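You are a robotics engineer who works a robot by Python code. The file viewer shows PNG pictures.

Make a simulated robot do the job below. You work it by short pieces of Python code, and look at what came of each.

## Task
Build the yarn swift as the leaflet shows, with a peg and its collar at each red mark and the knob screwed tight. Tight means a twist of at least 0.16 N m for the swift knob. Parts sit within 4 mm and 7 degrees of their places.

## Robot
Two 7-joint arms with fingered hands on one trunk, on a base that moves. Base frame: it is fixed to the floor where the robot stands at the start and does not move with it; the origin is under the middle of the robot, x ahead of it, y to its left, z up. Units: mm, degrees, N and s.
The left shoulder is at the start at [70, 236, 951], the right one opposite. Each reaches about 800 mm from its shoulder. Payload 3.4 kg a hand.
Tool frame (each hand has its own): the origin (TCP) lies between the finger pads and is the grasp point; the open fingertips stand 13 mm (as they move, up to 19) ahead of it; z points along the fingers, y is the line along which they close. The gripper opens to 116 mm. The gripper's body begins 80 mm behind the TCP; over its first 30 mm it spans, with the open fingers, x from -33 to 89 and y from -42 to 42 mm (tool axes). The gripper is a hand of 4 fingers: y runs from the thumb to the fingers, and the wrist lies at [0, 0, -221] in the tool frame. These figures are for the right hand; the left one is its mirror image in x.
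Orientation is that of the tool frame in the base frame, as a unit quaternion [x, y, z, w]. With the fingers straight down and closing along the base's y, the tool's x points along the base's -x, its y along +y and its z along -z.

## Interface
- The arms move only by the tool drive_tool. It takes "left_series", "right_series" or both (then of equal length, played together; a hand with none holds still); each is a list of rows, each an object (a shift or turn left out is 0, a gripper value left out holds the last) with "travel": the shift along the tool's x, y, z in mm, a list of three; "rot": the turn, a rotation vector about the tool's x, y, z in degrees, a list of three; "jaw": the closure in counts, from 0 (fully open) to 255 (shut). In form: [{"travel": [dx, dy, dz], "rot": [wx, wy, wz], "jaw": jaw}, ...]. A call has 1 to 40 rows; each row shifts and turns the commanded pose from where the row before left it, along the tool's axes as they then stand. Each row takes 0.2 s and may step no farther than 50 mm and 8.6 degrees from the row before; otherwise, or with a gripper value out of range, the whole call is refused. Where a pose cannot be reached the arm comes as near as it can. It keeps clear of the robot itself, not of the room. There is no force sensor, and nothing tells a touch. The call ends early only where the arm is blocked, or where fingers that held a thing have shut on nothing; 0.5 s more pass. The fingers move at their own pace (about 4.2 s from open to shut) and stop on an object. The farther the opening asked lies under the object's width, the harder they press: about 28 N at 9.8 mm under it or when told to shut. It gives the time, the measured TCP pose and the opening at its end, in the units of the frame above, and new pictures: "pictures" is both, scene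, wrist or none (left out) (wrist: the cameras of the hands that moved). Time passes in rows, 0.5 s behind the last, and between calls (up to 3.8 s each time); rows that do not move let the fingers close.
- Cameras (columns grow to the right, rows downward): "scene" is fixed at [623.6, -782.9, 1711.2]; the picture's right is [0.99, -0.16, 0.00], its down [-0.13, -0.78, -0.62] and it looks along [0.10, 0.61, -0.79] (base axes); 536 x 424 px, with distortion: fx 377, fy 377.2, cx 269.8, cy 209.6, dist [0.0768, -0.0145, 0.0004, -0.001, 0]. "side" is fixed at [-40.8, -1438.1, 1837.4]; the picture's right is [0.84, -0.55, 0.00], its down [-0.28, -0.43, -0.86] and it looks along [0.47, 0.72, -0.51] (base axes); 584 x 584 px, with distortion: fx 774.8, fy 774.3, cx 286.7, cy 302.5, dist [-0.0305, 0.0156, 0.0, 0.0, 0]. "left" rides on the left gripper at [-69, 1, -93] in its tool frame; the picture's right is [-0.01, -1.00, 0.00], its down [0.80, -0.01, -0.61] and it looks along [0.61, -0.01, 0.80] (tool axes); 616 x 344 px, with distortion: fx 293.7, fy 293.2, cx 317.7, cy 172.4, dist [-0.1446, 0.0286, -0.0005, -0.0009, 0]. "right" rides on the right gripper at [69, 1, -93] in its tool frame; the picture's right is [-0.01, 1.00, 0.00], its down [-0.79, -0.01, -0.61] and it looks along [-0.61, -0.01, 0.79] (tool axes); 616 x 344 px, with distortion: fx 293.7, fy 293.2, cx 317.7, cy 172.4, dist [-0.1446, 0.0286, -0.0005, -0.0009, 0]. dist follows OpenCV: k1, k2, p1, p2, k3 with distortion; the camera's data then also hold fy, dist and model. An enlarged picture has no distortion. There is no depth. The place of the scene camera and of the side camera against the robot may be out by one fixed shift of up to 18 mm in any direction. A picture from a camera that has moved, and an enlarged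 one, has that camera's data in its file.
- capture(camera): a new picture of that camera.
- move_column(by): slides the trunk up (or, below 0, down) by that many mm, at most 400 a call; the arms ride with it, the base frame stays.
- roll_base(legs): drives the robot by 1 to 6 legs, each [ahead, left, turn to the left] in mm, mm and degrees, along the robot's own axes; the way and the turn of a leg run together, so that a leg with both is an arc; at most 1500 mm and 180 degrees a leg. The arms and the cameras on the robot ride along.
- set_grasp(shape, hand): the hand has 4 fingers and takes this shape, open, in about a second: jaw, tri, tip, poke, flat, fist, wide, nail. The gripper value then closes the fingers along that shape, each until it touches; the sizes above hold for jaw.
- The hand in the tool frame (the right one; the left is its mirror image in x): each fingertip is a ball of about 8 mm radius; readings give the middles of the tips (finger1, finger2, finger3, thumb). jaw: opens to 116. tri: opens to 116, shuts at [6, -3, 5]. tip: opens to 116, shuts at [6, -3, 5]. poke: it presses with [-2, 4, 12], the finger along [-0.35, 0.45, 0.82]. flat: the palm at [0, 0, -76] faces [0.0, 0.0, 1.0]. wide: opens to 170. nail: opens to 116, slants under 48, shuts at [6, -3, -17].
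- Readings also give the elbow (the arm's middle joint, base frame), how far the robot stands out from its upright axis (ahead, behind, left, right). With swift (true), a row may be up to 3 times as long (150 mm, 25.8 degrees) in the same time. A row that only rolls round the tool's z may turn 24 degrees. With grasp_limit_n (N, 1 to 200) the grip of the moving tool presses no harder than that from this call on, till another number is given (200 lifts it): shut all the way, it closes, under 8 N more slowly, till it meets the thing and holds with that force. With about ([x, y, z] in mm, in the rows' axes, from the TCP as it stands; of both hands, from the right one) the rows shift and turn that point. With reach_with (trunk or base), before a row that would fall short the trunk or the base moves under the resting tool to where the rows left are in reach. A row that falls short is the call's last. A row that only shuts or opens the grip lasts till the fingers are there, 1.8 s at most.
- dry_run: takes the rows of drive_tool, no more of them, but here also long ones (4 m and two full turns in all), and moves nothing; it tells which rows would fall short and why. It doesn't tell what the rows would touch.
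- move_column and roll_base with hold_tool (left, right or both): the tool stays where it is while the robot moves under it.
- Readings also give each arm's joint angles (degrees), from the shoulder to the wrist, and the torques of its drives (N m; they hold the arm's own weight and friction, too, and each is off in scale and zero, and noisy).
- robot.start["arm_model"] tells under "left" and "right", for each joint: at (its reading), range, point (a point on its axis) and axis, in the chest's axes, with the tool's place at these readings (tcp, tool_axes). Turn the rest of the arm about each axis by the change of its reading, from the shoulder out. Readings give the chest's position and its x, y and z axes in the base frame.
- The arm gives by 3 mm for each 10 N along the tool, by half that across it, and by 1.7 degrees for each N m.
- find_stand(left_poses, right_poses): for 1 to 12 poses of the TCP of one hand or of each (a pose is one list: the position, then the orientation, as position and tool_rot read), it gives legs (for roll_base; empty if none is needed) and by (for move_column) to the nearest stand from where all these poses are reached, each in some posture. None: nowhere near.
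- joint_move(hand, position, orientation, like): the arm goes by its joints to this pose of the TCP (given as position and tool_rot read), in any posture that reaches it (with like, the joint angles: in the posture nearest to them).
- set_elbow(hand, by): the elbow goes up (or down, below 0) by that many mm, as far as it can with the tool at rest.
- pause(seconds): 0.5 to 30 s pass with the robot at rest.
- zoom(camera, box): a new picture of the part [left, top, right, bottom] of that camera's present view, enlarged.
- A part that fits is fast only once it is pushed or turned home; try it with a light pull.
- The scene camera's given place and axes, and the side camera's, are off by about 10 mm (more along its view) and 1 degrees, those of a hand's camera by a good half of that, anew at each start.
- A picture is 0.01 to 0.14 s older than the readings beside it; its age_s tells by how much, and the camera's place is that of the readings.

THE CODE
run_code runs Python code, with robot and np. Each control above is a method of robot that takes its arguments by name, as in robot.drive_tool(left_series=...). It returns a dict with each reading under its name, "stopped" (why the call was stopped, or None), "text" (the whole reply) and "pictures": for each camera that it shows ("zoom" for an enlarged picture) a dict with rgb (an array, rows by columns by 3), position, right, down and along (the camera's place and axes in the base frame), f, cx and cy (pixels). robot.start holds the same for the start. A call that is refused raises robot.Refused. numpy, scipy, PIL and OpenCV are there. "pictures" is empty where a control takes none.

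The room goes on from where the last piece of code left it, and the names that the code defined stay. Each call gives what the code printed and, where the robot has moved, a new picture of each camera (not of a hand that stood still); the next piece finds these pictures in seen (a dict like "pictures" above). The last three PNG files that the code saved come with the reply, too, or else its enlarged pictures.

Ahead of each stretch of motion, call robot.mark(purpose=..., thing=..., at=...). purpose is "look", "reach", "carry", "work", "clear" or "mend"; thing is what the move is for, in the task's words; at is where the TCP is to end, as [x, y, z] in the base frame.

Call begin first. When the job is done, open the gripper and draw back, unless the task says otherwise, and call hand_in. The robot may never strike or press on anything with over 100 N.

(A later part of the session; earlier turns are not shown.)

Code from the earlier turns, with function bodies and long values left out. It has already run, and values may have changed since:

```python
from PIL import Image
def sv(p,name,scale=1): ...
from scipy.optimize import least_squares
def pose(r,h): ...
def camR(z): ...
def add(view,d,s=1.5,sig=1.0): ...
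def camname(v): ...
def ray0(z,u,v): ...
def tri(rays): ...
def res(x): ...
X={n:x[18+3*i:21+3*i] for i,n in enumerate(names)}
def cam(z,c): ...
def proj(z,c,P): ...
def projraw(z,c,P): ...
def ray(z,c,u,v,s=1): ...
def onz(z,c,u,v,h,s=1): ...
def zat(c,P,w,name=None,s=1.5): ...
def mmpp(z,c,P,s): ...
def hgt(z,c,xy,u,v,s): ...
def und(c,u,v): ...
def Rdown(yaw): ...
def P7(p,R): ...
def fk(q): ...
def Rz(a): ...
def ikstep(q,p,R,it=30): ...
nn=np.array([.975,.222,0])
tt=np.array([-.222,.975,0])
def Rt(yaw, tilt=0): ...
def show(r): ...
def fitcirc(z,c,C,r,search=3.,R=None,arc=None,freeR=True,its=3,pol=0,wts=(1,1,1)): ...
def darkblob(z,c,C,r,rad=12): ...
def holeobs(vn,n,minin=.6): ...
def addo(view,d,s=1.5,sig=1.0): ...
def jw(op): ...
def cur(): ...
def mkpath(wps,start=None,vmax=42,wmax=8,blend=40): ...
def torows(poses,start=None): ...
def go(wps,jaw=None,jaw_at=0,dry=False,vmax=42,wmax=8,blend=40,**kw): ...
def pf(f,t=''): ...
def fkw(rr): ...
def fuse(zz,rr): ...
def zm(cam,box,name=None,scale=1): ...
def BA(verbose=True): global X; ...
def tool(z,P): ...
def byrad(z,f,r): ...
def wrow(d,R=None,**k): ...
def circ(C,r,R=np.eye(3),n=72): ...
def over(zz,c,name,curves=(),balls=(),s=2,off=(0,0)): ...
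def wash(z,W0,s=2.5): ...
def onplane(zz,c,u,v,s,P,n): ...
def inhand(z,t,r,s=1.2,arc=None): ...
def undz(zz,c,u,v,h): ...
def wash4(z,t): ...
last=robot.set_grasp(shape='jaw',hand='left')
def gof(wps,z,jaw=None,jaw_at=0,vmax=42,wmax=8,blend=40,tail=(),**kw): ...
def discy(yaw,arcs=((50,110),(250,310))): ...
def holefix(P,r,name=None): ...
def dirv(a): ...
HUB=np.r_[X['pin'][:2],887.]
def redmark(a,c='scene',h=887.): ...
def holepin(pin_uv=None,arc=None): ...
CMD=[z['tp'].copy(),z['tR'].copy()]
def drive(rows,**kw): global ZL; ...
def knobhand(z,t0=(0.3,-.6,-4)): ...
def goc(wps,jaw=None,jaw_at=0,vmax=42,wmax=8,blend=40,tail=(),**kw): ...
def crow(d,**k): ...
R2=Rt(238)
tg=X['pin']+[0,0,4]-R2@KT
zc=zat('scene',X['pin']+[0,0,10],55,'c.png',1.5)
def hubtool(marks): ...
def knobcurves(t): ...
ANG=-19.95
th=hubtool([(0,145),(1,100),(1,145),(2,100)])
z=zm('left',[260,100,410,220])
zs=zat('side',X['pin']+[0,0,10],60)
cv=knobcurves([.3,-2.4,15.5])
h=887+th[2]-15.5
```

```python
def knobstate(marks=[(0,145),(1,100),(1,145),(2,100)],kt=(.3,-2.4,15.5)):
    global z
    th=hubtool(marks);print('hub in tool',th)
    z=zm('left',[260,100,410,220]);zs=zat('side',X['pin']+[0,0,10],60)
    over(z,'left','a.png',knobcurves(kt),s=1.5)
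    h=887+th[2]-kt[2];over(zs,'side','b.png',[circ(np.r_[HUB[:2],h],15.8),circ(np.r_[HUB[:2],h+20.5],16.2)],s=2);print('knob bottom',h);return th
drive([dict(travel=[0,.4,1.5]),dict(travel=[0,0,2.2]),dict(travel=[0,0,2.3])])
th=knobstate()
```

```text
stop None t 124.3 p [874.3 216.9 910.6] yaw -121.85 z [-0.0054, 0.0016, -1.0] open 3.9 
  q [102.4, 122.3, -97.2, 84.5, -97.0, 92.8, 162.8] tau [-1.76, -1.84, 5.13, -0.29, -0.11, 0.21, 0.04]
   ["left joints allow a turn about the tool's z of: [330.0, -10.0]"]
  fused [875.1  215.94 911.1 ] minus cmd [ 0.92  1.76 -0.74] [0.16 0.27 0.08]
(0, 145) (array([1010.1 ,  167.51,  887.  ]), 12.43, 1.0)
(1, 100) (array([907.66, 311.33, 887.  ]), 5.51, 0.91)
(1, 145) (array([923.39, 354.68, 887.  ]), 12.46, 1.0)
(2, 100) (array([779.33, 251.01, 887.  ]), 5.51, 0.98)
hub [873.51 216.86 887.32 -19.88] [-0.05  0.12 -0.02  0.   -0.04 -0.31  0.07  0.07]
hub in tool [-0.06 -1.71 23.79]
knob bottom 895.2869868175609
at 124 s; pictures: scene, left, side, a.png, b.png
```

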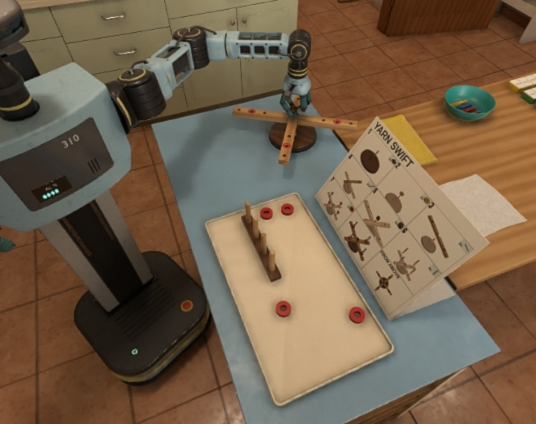

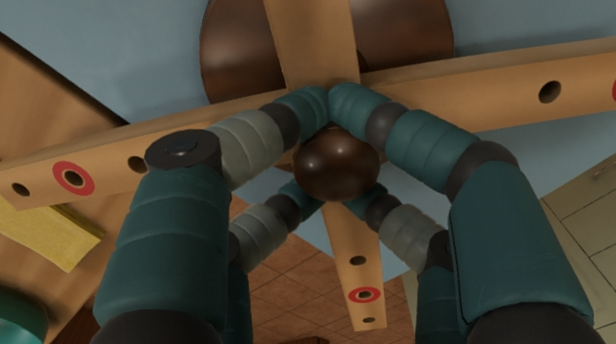

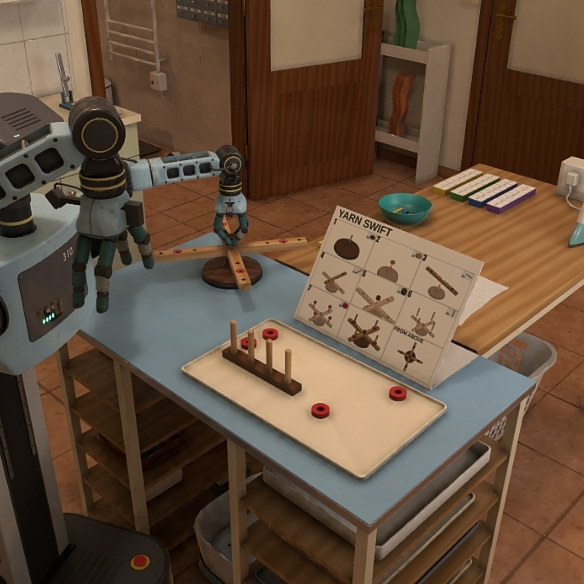

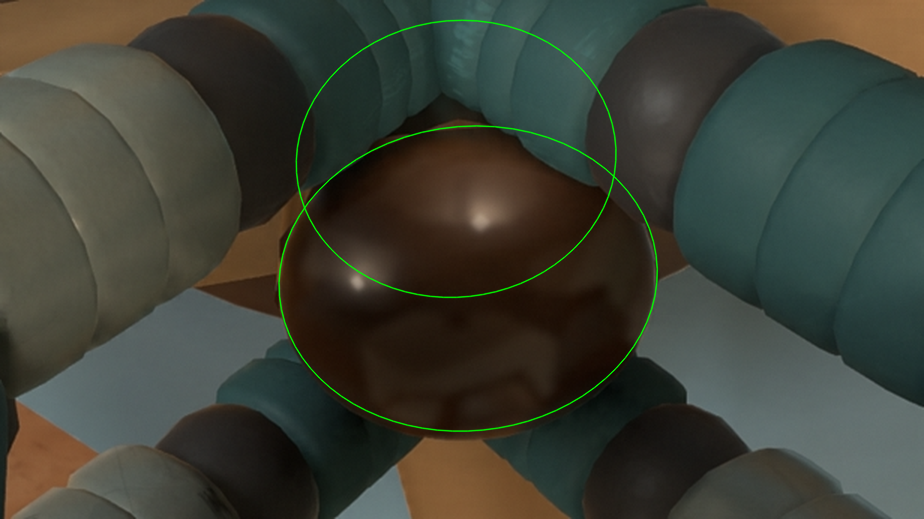

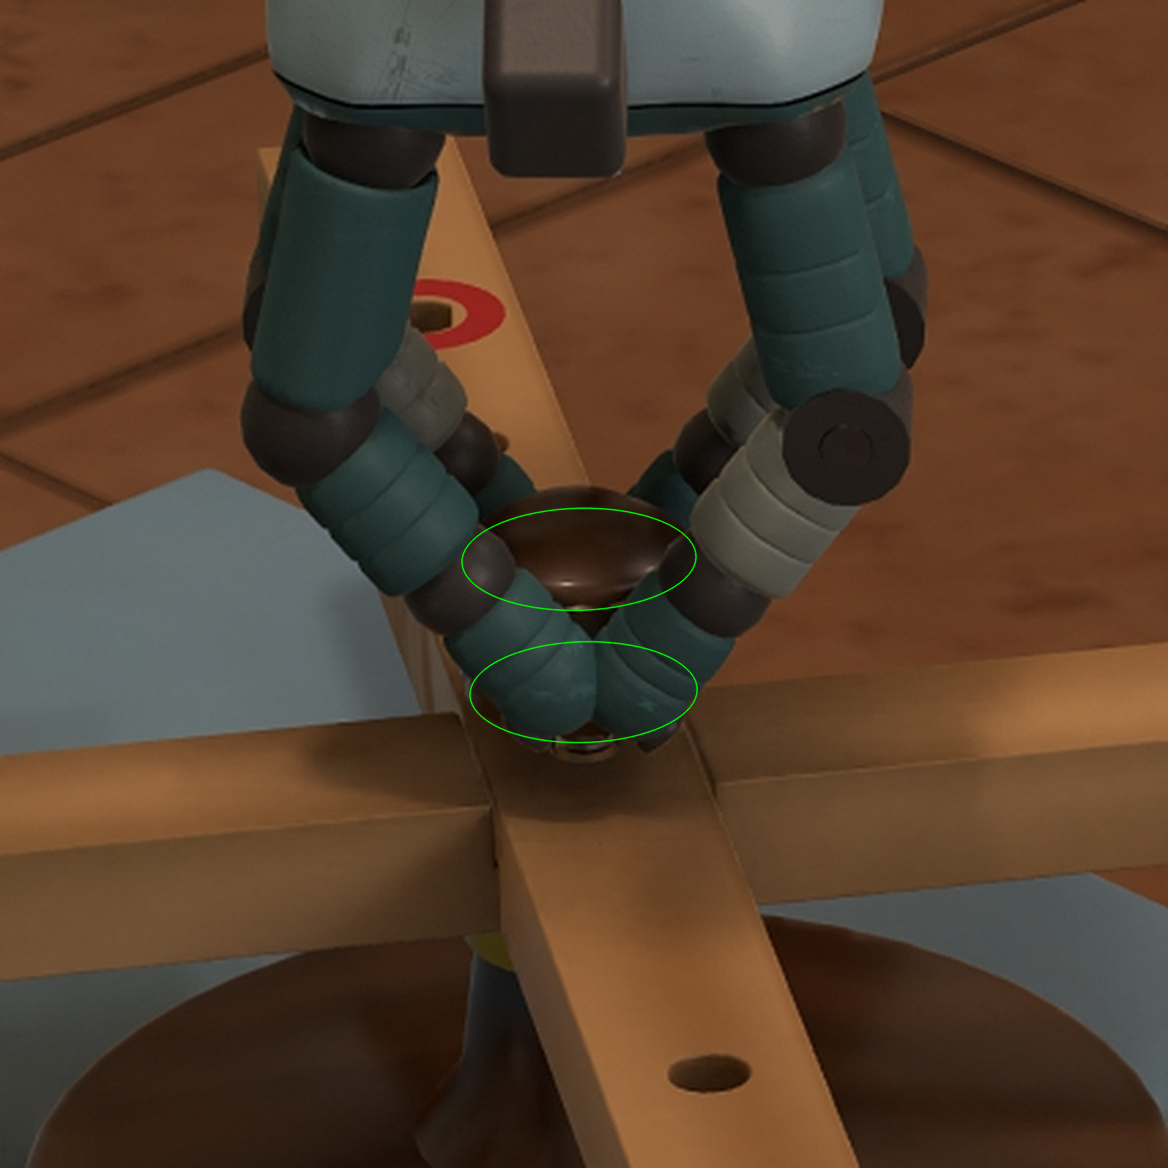

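```python
drive([dict(travel=[0,0,2]),dict(travel=[0,0,1.7]),dict(travel=[0,0,1.3])])
th=knobstate()
```

```text
stop None t 125.1 p [875.8 215.2 907.3] yaw -121.85 z [-0.0047, 0.0043, -1.0] open 4.0 
  q [102.4, 122.2, -97.9, 84.4, -97.0, 92.1, 162.9] tau [-1.47, -2.49, 4.76, 0.22, 0.55, 0.3, 0.04]
   ["left joints allow a turn about the tool's z of: [330.0, -10.0]"]
  fused [875.48 214.82 907.91] minus cmd [1.3  0.64 1.08] [0.24 0.2  0.12]
(0, 145) (array([1010.93,  166.3 ,  887.  ]), 12.5, 1.0)
(1, 100) (array([907.86, 310.97, 887.  ]), 5.54, 0.9)
(1, 145) (array([923.71, 354.74, 887.  ]), 12.56, 1.0)
(2, 100) (array([778.72, 250.22, 887.  ]), 5.57, 0.93)
hub [873.33 215.55 888.   -19.86] [-0.06  0.13  0.   -0.   -0.04 -0.35  0.07  0.09]
hub in tool [-0.55 -2.1  19.92]
knob bottom 891.4189109479332
at 125 s; pictures: scene, left, side, a.png, b.png
```

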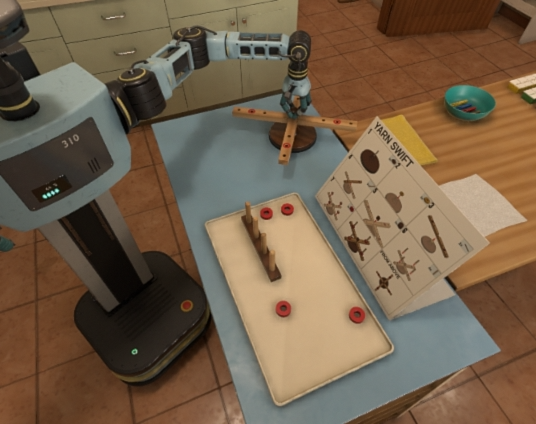

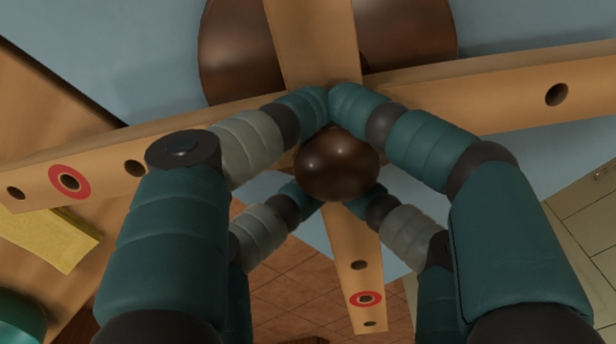

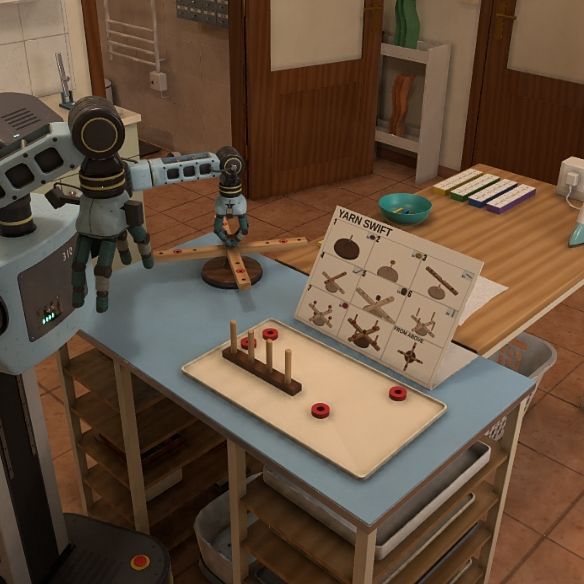

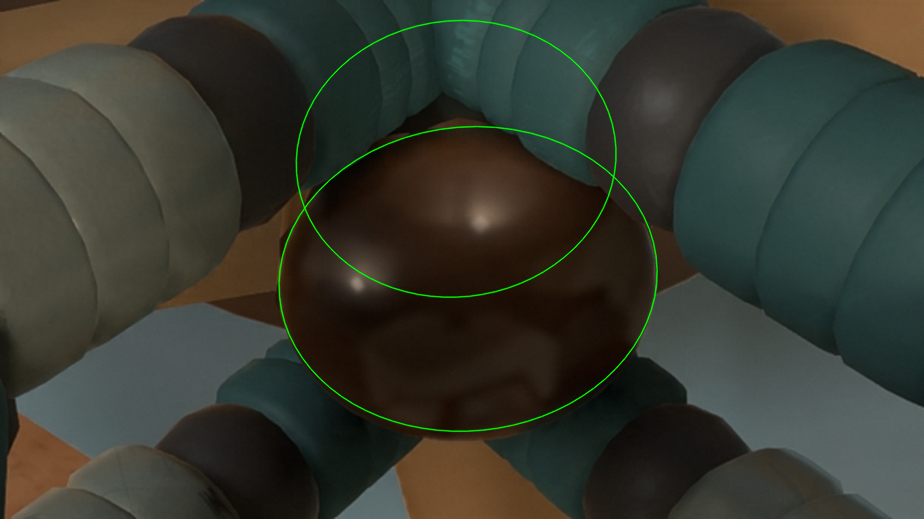

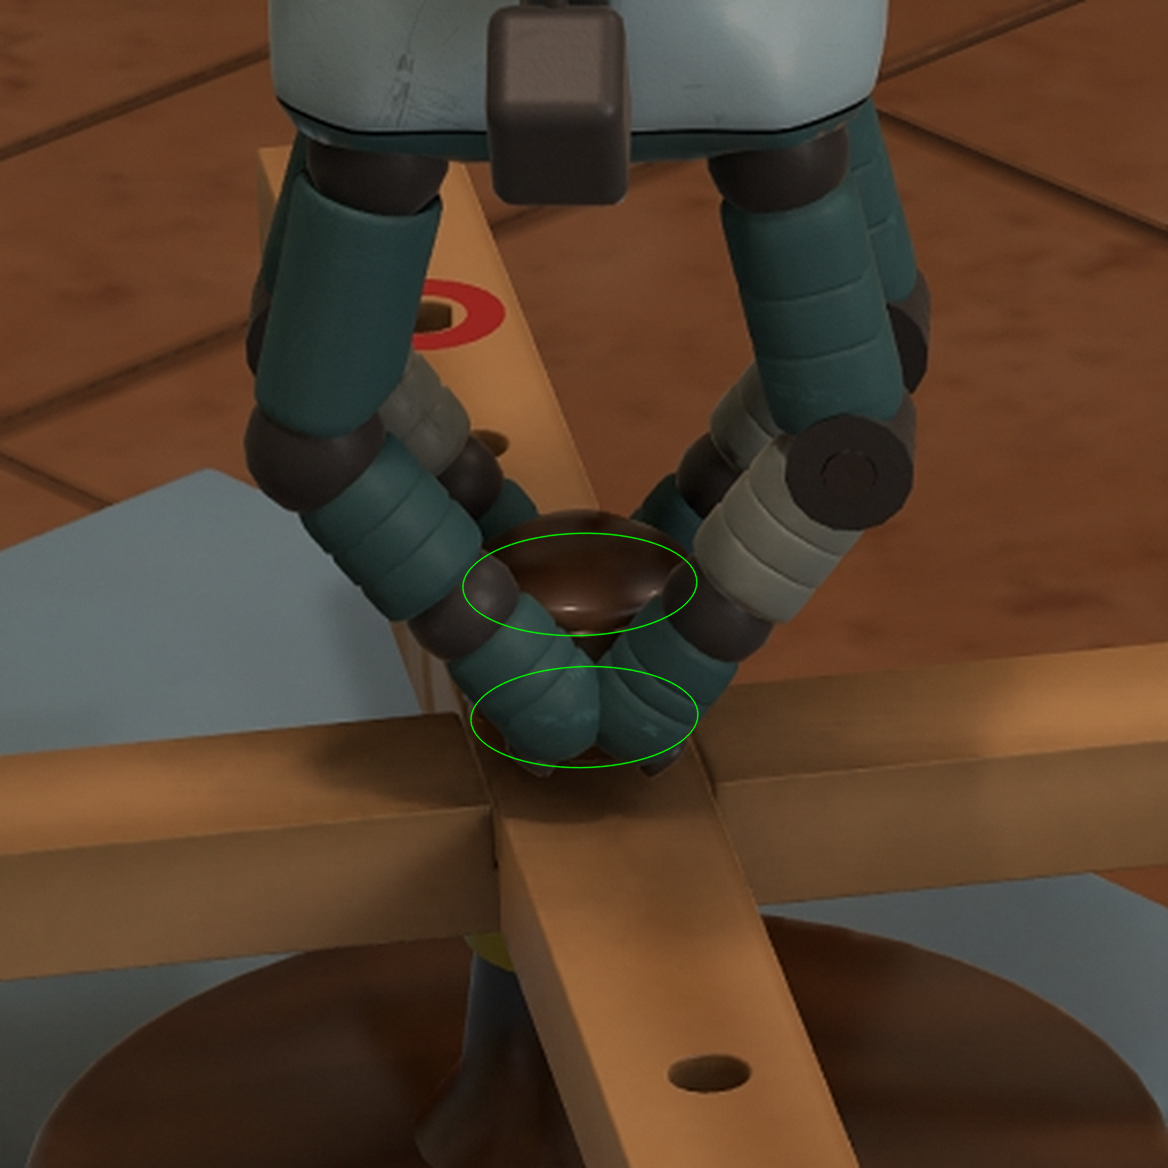

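```python
def turnrows(steps,c=(0,-2.2),feed=1.5/360):
    c=np.r_[c,0.];rows=[]
    for a in steps:
        t=c-Rz(a)@c;rows.append(dict(travel=[float(t[0]),float(t[1]),float(a*feed)],rot=[0,0,float(a)]))
    return rows
robot.mark(purpose='work',thing='swift knob',at=[873.,217.,903.])
rows=turnrows([10,20,20,20,20,20,20,20,20,10]);rows[0]['travel'][2]+=.4
print(robot.dry_run(left_series=rows)['text'])
drive(rows);print(last['left_fingertips'])
z=zm('left',[260,100,410,220]);over(z,'left','a.png',knobcurves((.3,-2.4,15.5)),s=1.5)
zs=zat('side',X['pin']+[0,0,10],60,'b.png',2)
```

```text
every row is in reach
left fingertips at the last pose, as now bent (base frame): [[876.0, 237.0, 901.0], [855.0, 205.0, 902.0], [870.0, 196.0, 901.0], [887.0, 231.0, 902.0]]
stop None t 127.6 p [872.  218.6 907. ] yaw 58.05 z [-0.0017, -0.001, -1.0] open 4.0 
  q [96.5, 122.8, -96.0, 84.9, -93.3, 89.2, -17.3] tau [-2.21, -1.55, 4.78, -0.33, 0.29, 0.14, -0.05]
   ["left joints allow a turn about the tool's z of: [150.0, -190.0]"]
  fused [871.56 217.59 906.68] minus cmd [1.11 1.08 1.  ] [-0.06  0.15  0.06]
[[-18.8, 6.1, 4.1], [19.1, 5.2, 3.3], [18.8, -10.5, 4.2], [-20.2, -5.8, 3.3]]
at 128 s; pictures: scene, left, side, a.png, b.png
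```

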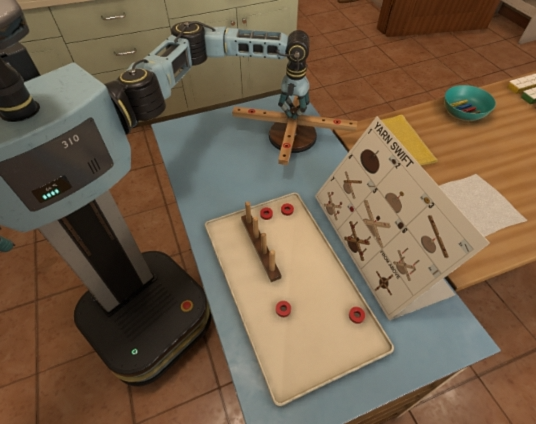

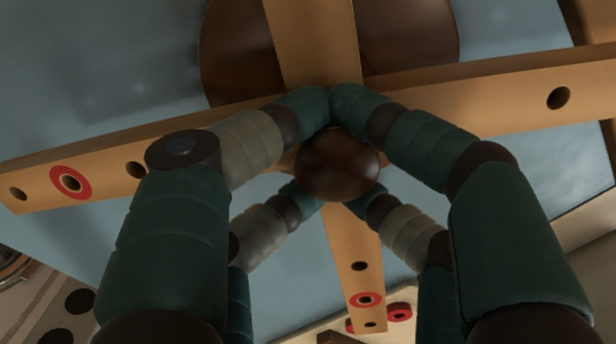

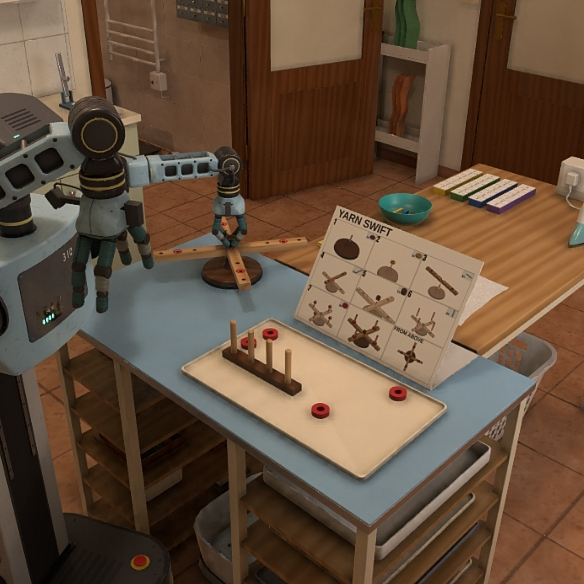

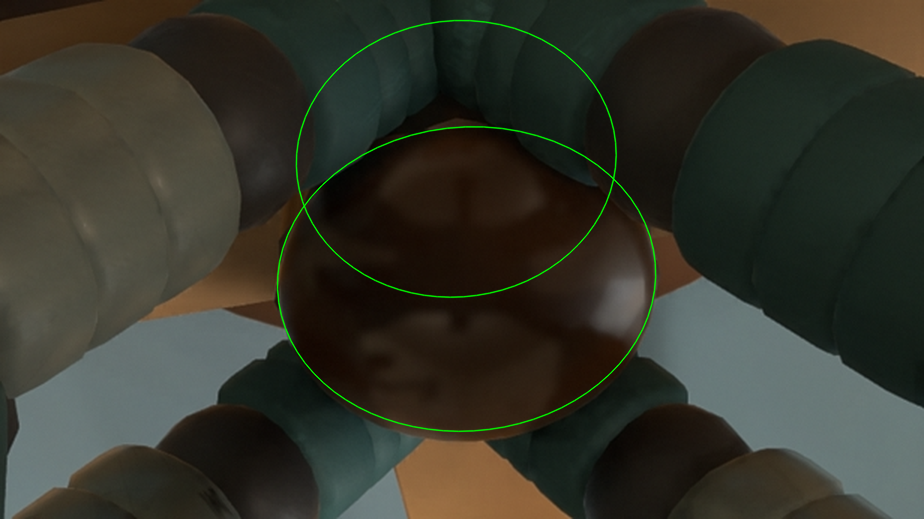

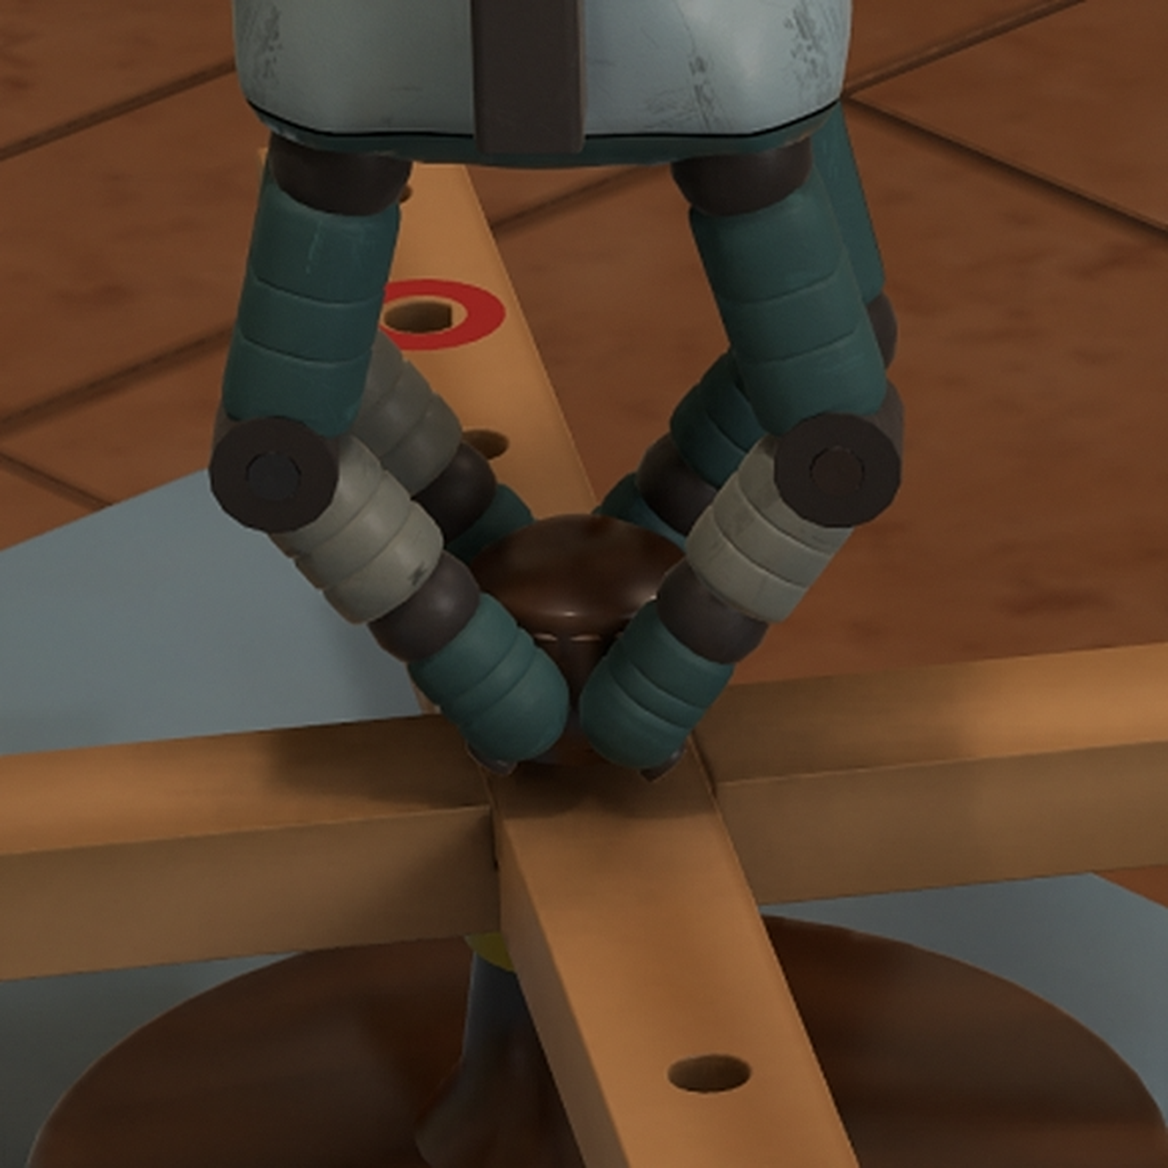

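```python
th=hubtool([(2,145),(3,100),(3,145),(0,100)]);print(th)
drive(turnrows([10,20,22,22,22,22,20,10]));print(last['left_fingertips'])
z=zm('left',[260,100,410,220]);over(z,'left','a.png',knobcurves((.3,-2.4,15.5)),s=1.5)
zs=zat('side',X['pin']+[0,0,10],60,'b.png',2)
```

```text
(2, 145) (array([736.48, 265.55, 887.  ]), 12.44, 1.0)
(3, 100) (array([839.33, 122.03, 887.  ]), 5.64, 0.94)
(3, 145) (array([823.5 ,  78.95, 887.  ]), 12.47, 1.0)
(0, 100) (array([967.79, 181.55, 887.  ]), 5.72, 0.96)
hub [873.52 216.12 887.43 -19.97] [-0.   -0.08  0.02  0.21  0.07 -0.06 -0.05 -0.03]
[ 0.17 -2.47 19.25]
stop None t 129.7 p [874.8 217.8 906. ] yaw -89.84 z [0.0014, 0.0014, -1.0] open 3.9 
  q [92.6, 122.1, -94.1, 84.8, -91.5, 87.8, -164.6] tau [-1.67, -0.98, 4.22, 0.55, 1.12, 0.57, -0.04]
   ["left joints allow a turn about the tool's z of: [0.0, -340.0]"]
  fused [875.2  217.32 905.45] minus cmd [0.69 1.97 0.39] [ 0.09 -0.11  0.22]
[[-19.6, 6.9, 4.2], [18.8, 6.0, 3.1], [19.3, -10.1, 3.9], [-20.5, -4.6, 3.4]]
at 130 s; pictures: scene, left, side, a.png, b.png
```

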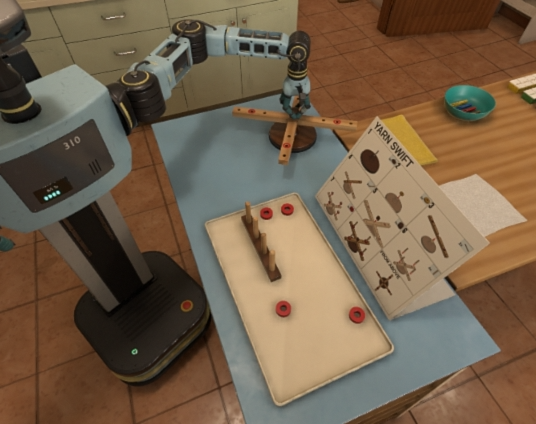

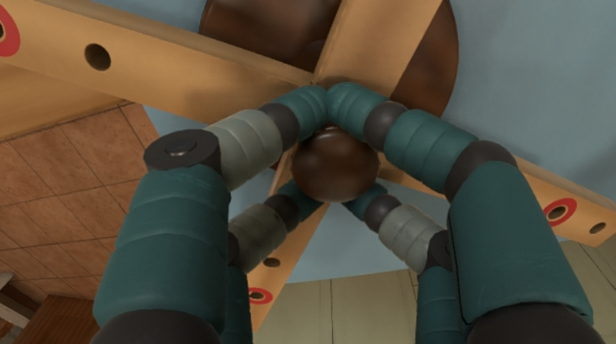

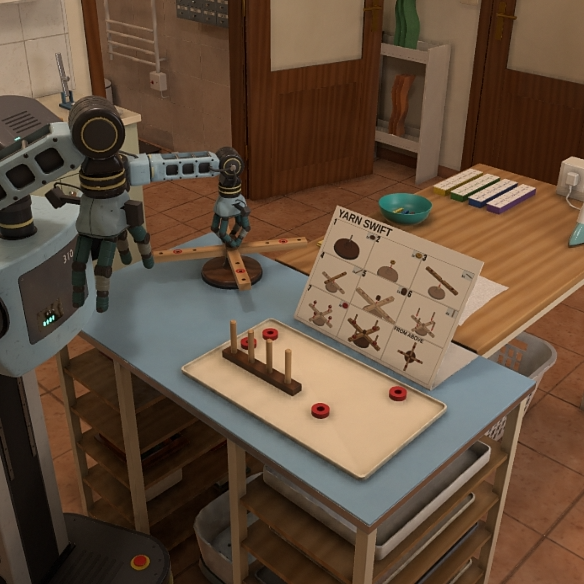

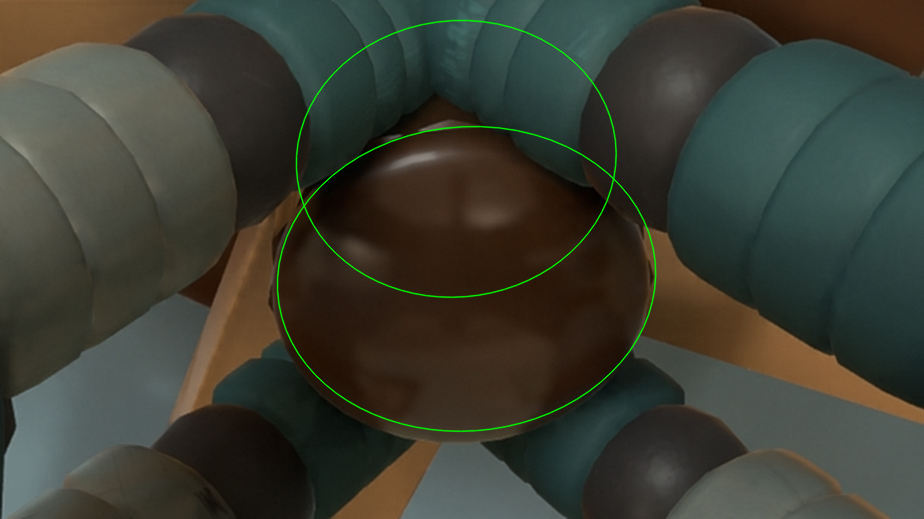

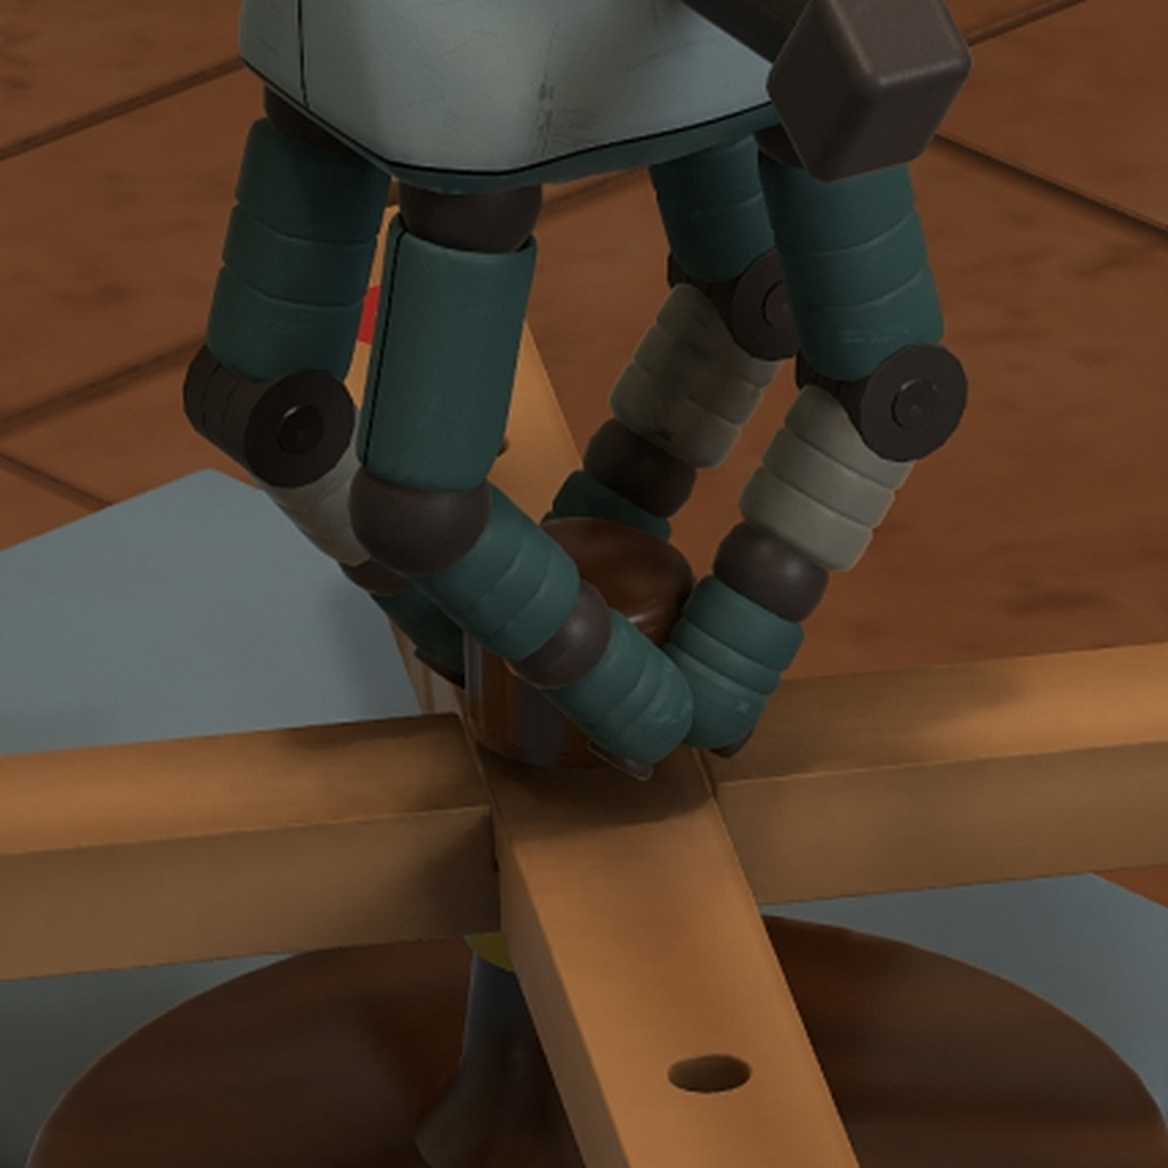

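```python
KC=np.array([872.45,215.9])
def rewind(dz=1.5,total=330):
    steps=np.array([12]+[24]*13+[12],float);steps*=-total/steps.sum()
    p,R=CMD[0].copy(),CMD[1].copy();tg=np.r_[KC,p[2]+dz];poses=[];Rk=R
    for i,a in enumerate(steps):
        Rk=Rk@Rz(a);poses.append((p+(tg-p)*min(1,(i+1)/2),Rk))
    drive([dict(jaw=jw(26))]+torows(poses,start=(p,R)))
rewind()
th=knobstate(kt=(0,0,15.7))
```

```text
stop None t 134.1 p [873.1 217.  906.3] yaw -119.84 z [0.0, 0.0, -1.0] open 26.7 
  q [96.3, 122.7, -95.1, 85.1, -93.5, 89.8, 165.1] tau [-2.16, -1.34, 5.29, -0.58, -0.07, 0.31, -0.01]
   ["left joints allow a turn about the tool's z of: [330.0, 0.0]"]
  fused [873.26 217.   906.17] minus cmd [ 0.81  1.1  -0.4 ] [0.04 0.01 0.2 ]
(0, 145) (array([1009.7 ,  166.03,  887.  ]), 12.37, 1.0)
(1, 100) (array([907.89, 309.51, 887.  ]), 5.48, 0.91)
(1, 145) (array([923.63, 352.63, 887.  ]), 12.41, 1.0)
(2, 100) (array([779.84, 249.68, 887.  ]), 5.52, 0.98)
hub [873.73 215.65 886.92 -19.99] [-0.06  0.09  0.01  0.   -0.01 -0.28  0.05  0.07]
hub in tool [-0.95  1.09 19.24]
knob bottom 890.5417575693998
at 134 s; pictures: scene, left, side, a.png, b.png
```

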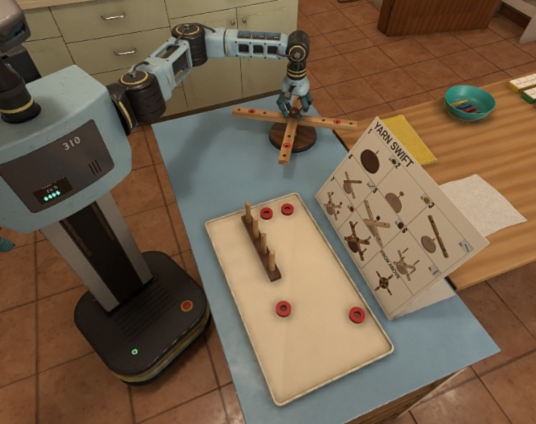

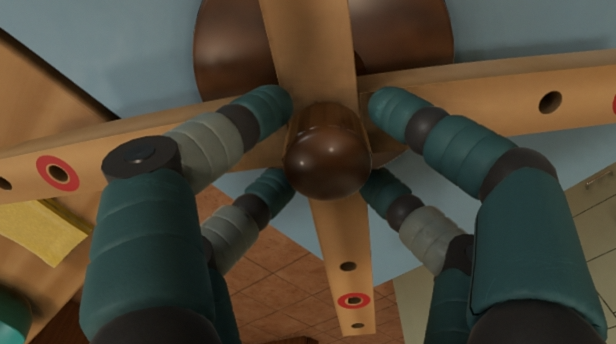

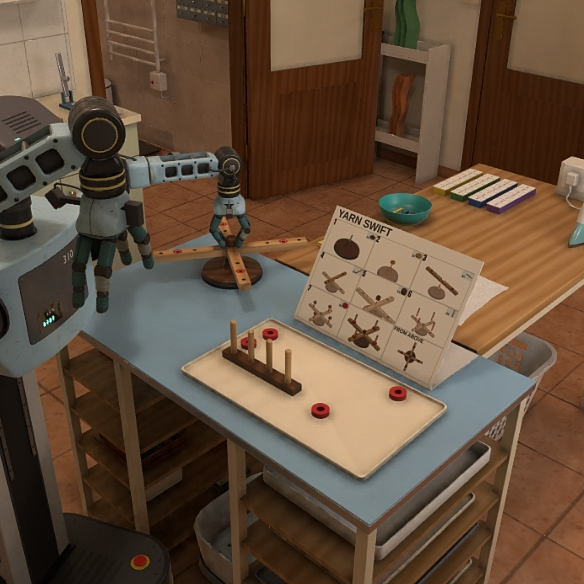

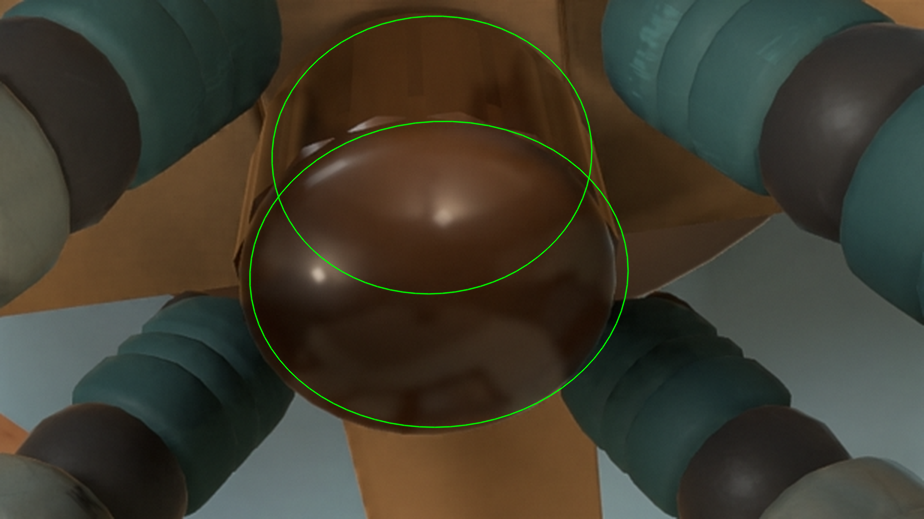

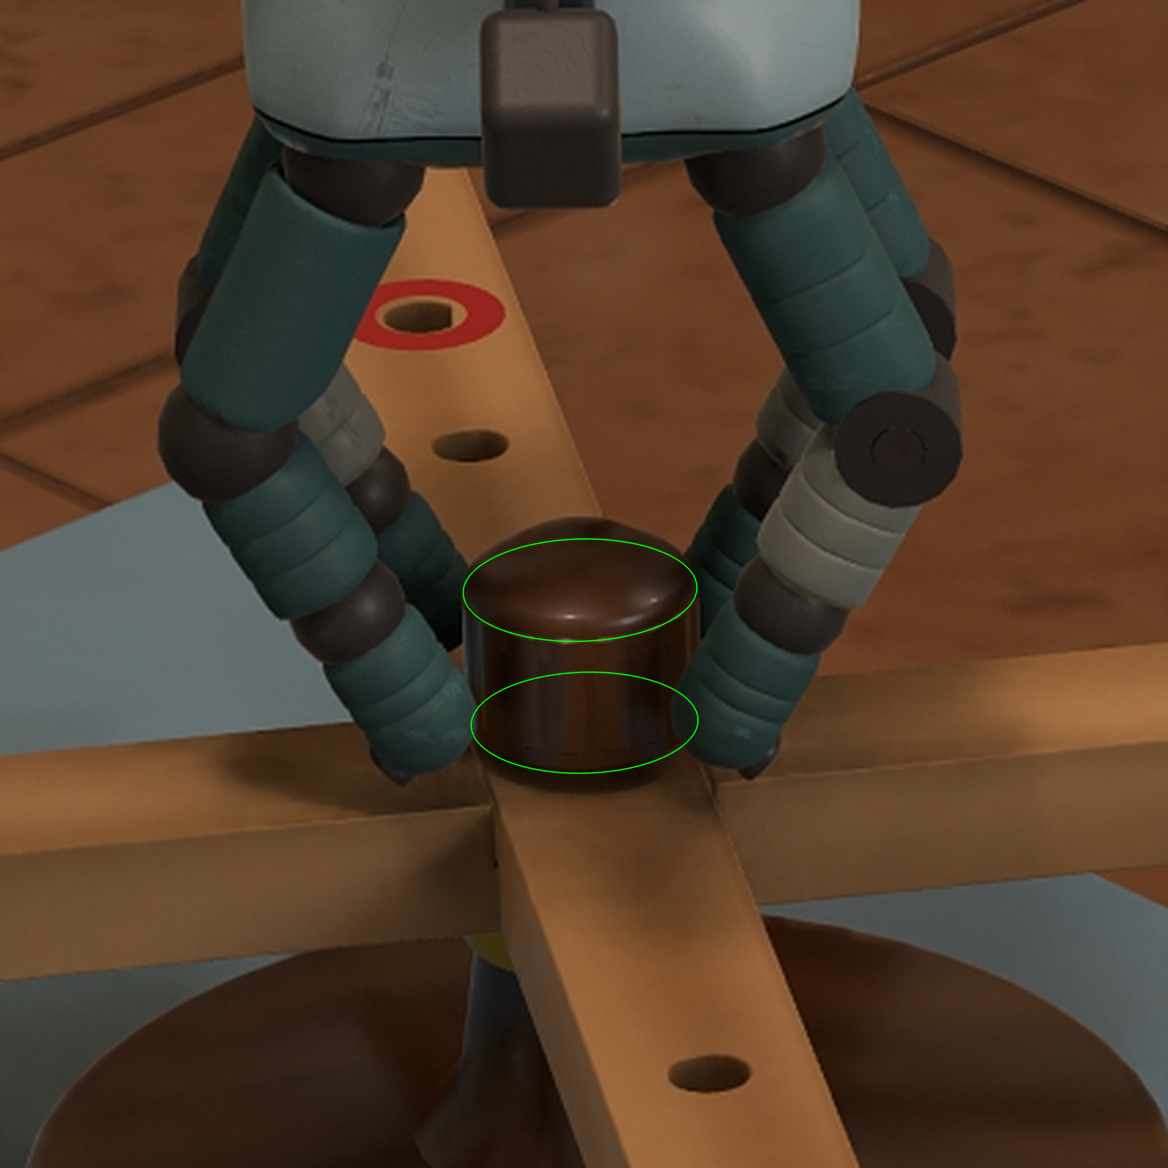

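```python
STEP=[12]+[22]*14+[10]
rows=[dict(travel=[-.3,.8,0]),dict(jaw=255)]+turnrows(STEP,c=(0,0),feed=1.25/360)
drive(rows,grasp_limit_n=12);print(last['left_fingertips']);KC=CMD[0][:2].copy()
z=zm('left',[260,100,410,220]);over(z,'left','a.png',knobcurves((0,0,15.7)),s=1.5)
zs=zat('side',X['pin']+[0,0,10],60,'b.png',2)
```

```text
stop None t 139.6 p [874.3 217.9 903.3] yaw -90.16 z [-0.0014, 0.0014, -1.0] open 3.1 
  q [90.5, 122.2, -93.2, 84.8, -90.2, 87.1, -165.0] tau [-1.18, -1.46, 6.0, 0.0, 1.0, 0.37, 0.01]
   ["left joints allow a turn about the tool's z of: [0.0, -330.0]"]
  fused [874.95 217.83 903.41] minus cmd [ 1.96  2.59 -2.01] [ 0.1   0.09 -0.12]
[[-18.5, 9.8, 3.4], [18.7, 3.3, 3.4], [19.0, -6.1, 3.0], [-21.3, -6.0, 2.9]]
at 140 s; pictures: scene, left, side, a.png, b.png
```

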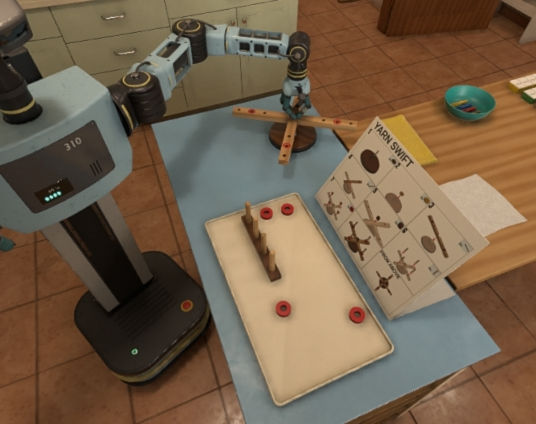

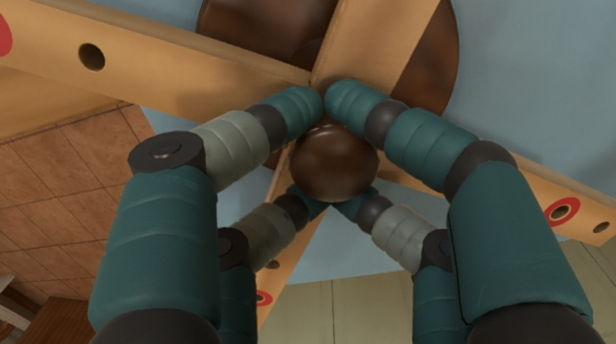

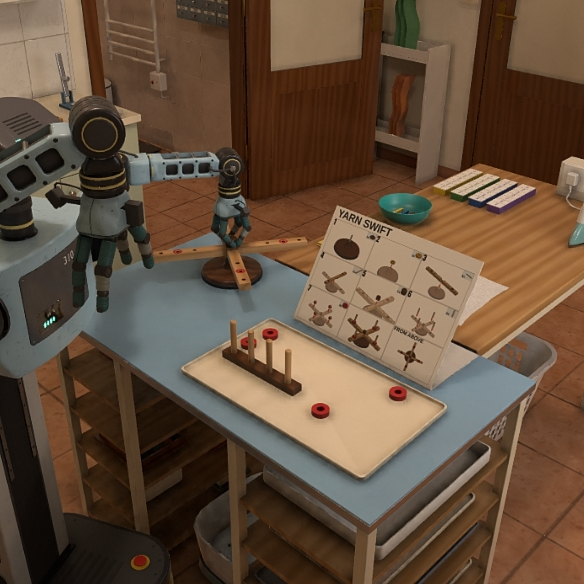

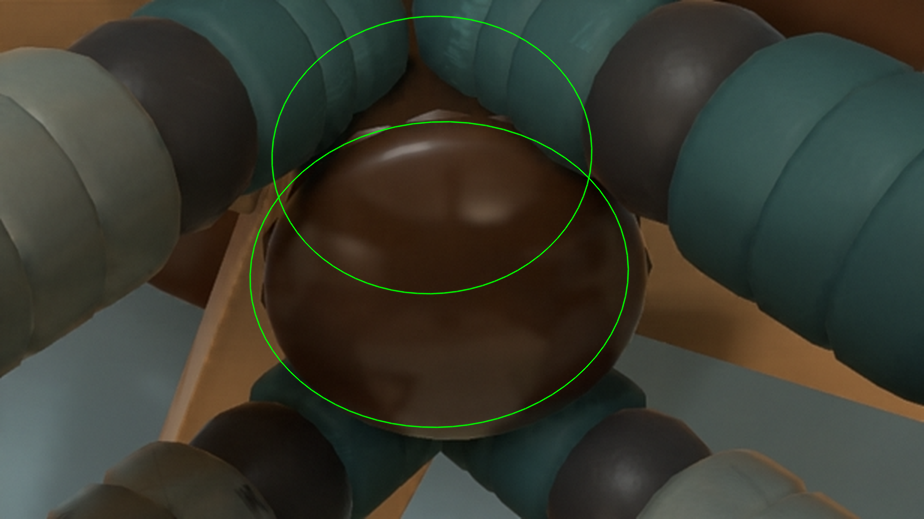

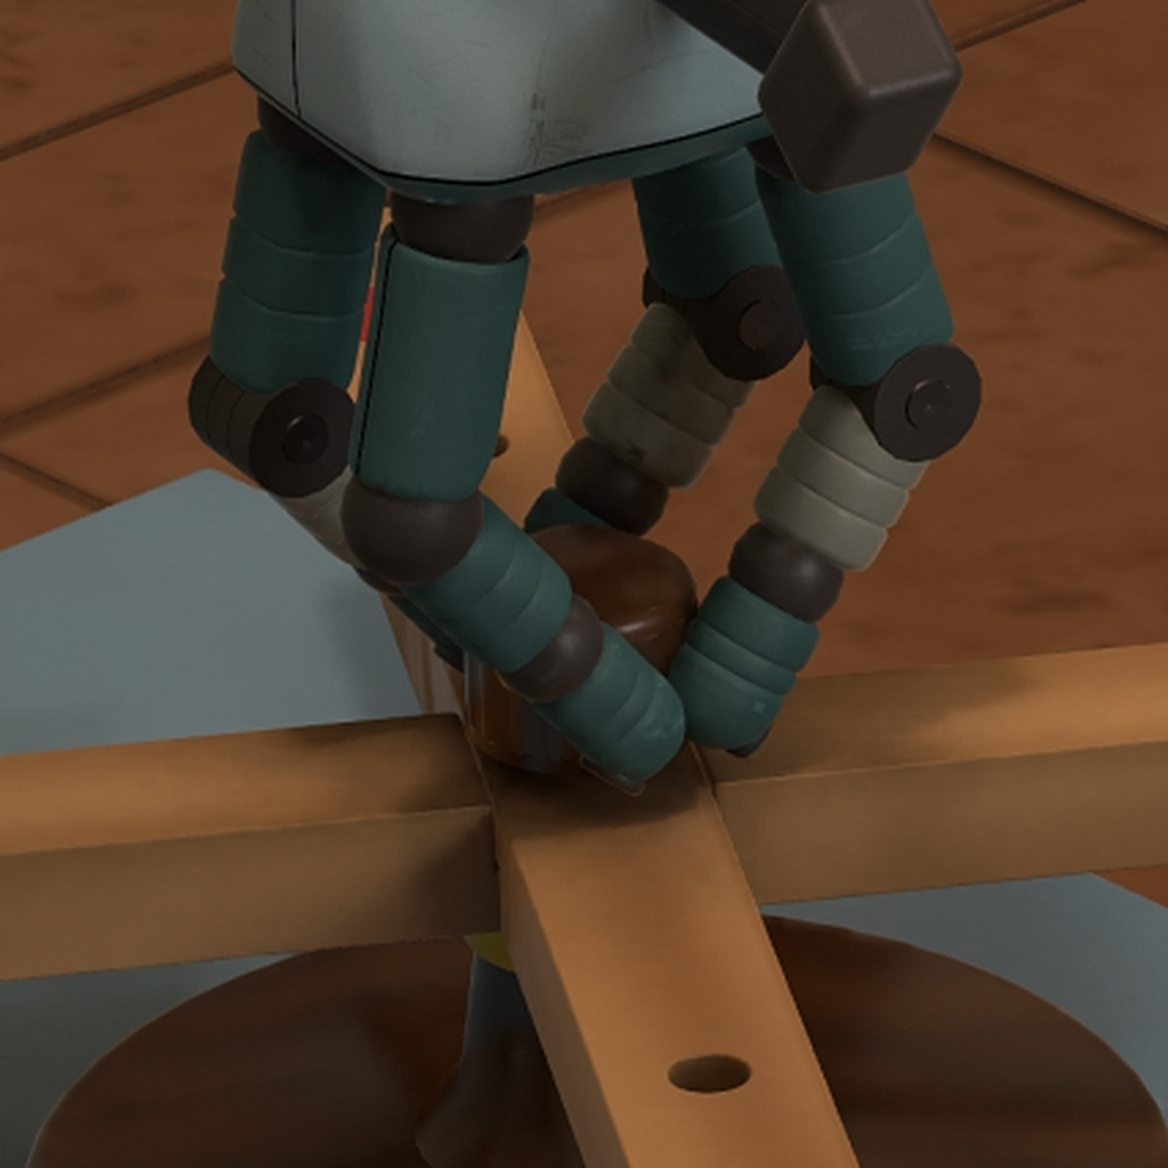

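```python
KC=np.array([872.8,215.6])
rewind(dz=0)
th=knobstate(kt=(0,0,15.7));Image.open('b.png').save('c.png')
drive([dict(jaw=255)]+turnrows(STEP,c=(0,0),feed=1.25/360),grasp_limit_n=12);print(last['left_fingertips'])
z=zm('left',[260,100,410,220]);over(z,'left','a.png',knobcurves((0,0,15.7)),s=1.5)
zs=zat('side',X['pin']+[0,0,10],60,'b.png',2)
```

```text
stop None t 144.0 p [873.9 217.2 905.7] yaw -120.15 z [-0.0047, 0.0042, -1.0] open 24.6 
  q [93.0, 122.2, -93.8, 84.7, -91.6, 88.8, 164.8] tau [-1.36, -0.82, 5.22, -0.79, -0.09, 0.18, 0.01]
   ["left joints allow a turn about the tool's z of: [330.0, 0.0]"]
  fused [873.73 216.77 905.4 ] minus cmd [ 0.93  1.17 -0.02] [ 0.24  0.26 -0.13]
(0, 145) (array([1011.2 ,  166.78,  887.  ]), 12.5, 1.0)
(1, 100) (array([908.35, 311.57, 887.  ]), 5.53, 0.92)
(1, 145) (array([924.21, 355.33, 887.  ]), 12.58, 1.0)
(2, 100) (array([779.27, 250.81, 887.  ]), 5.54, 0.97)
hub [873.78 216.17 887.9  -19.9 ] [-0.06  0.16 -0.02 -0.04 -0.07 -0.38  0.1   0.1 ]
hub in tool [-0.51  0.45 17.49]
knob bottom 888.7887811301295
stop None t 148.8 p [874.6 217.3 902.4] yaw -89.84 z [-0.0028, 0.0028, -1.0] open 5.3 
  q [89.9, 122.0, -93.3, 84.7, -89.8, 86.7, -164.9] tau [-1.12, -0.09, 6.76, -0.76, -0.35, -0.19, 0.02]
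   ["left joints allow a turn about the tool's z of: [0.0, -330.0]"]
  fused [874.96 217.27 902.68] minus cmd [ 2.16  1.67 -1.59] [0.22 0.2  0.13]
[[-19.1, 8.9, 3.7], [20.2, 9.0, 2.7], [19.1, -10.2, 4.5], [-20.4, -6.9, 3.3]]
at 149 s; pictures: scene, side, c.png, a.png, b.png
```

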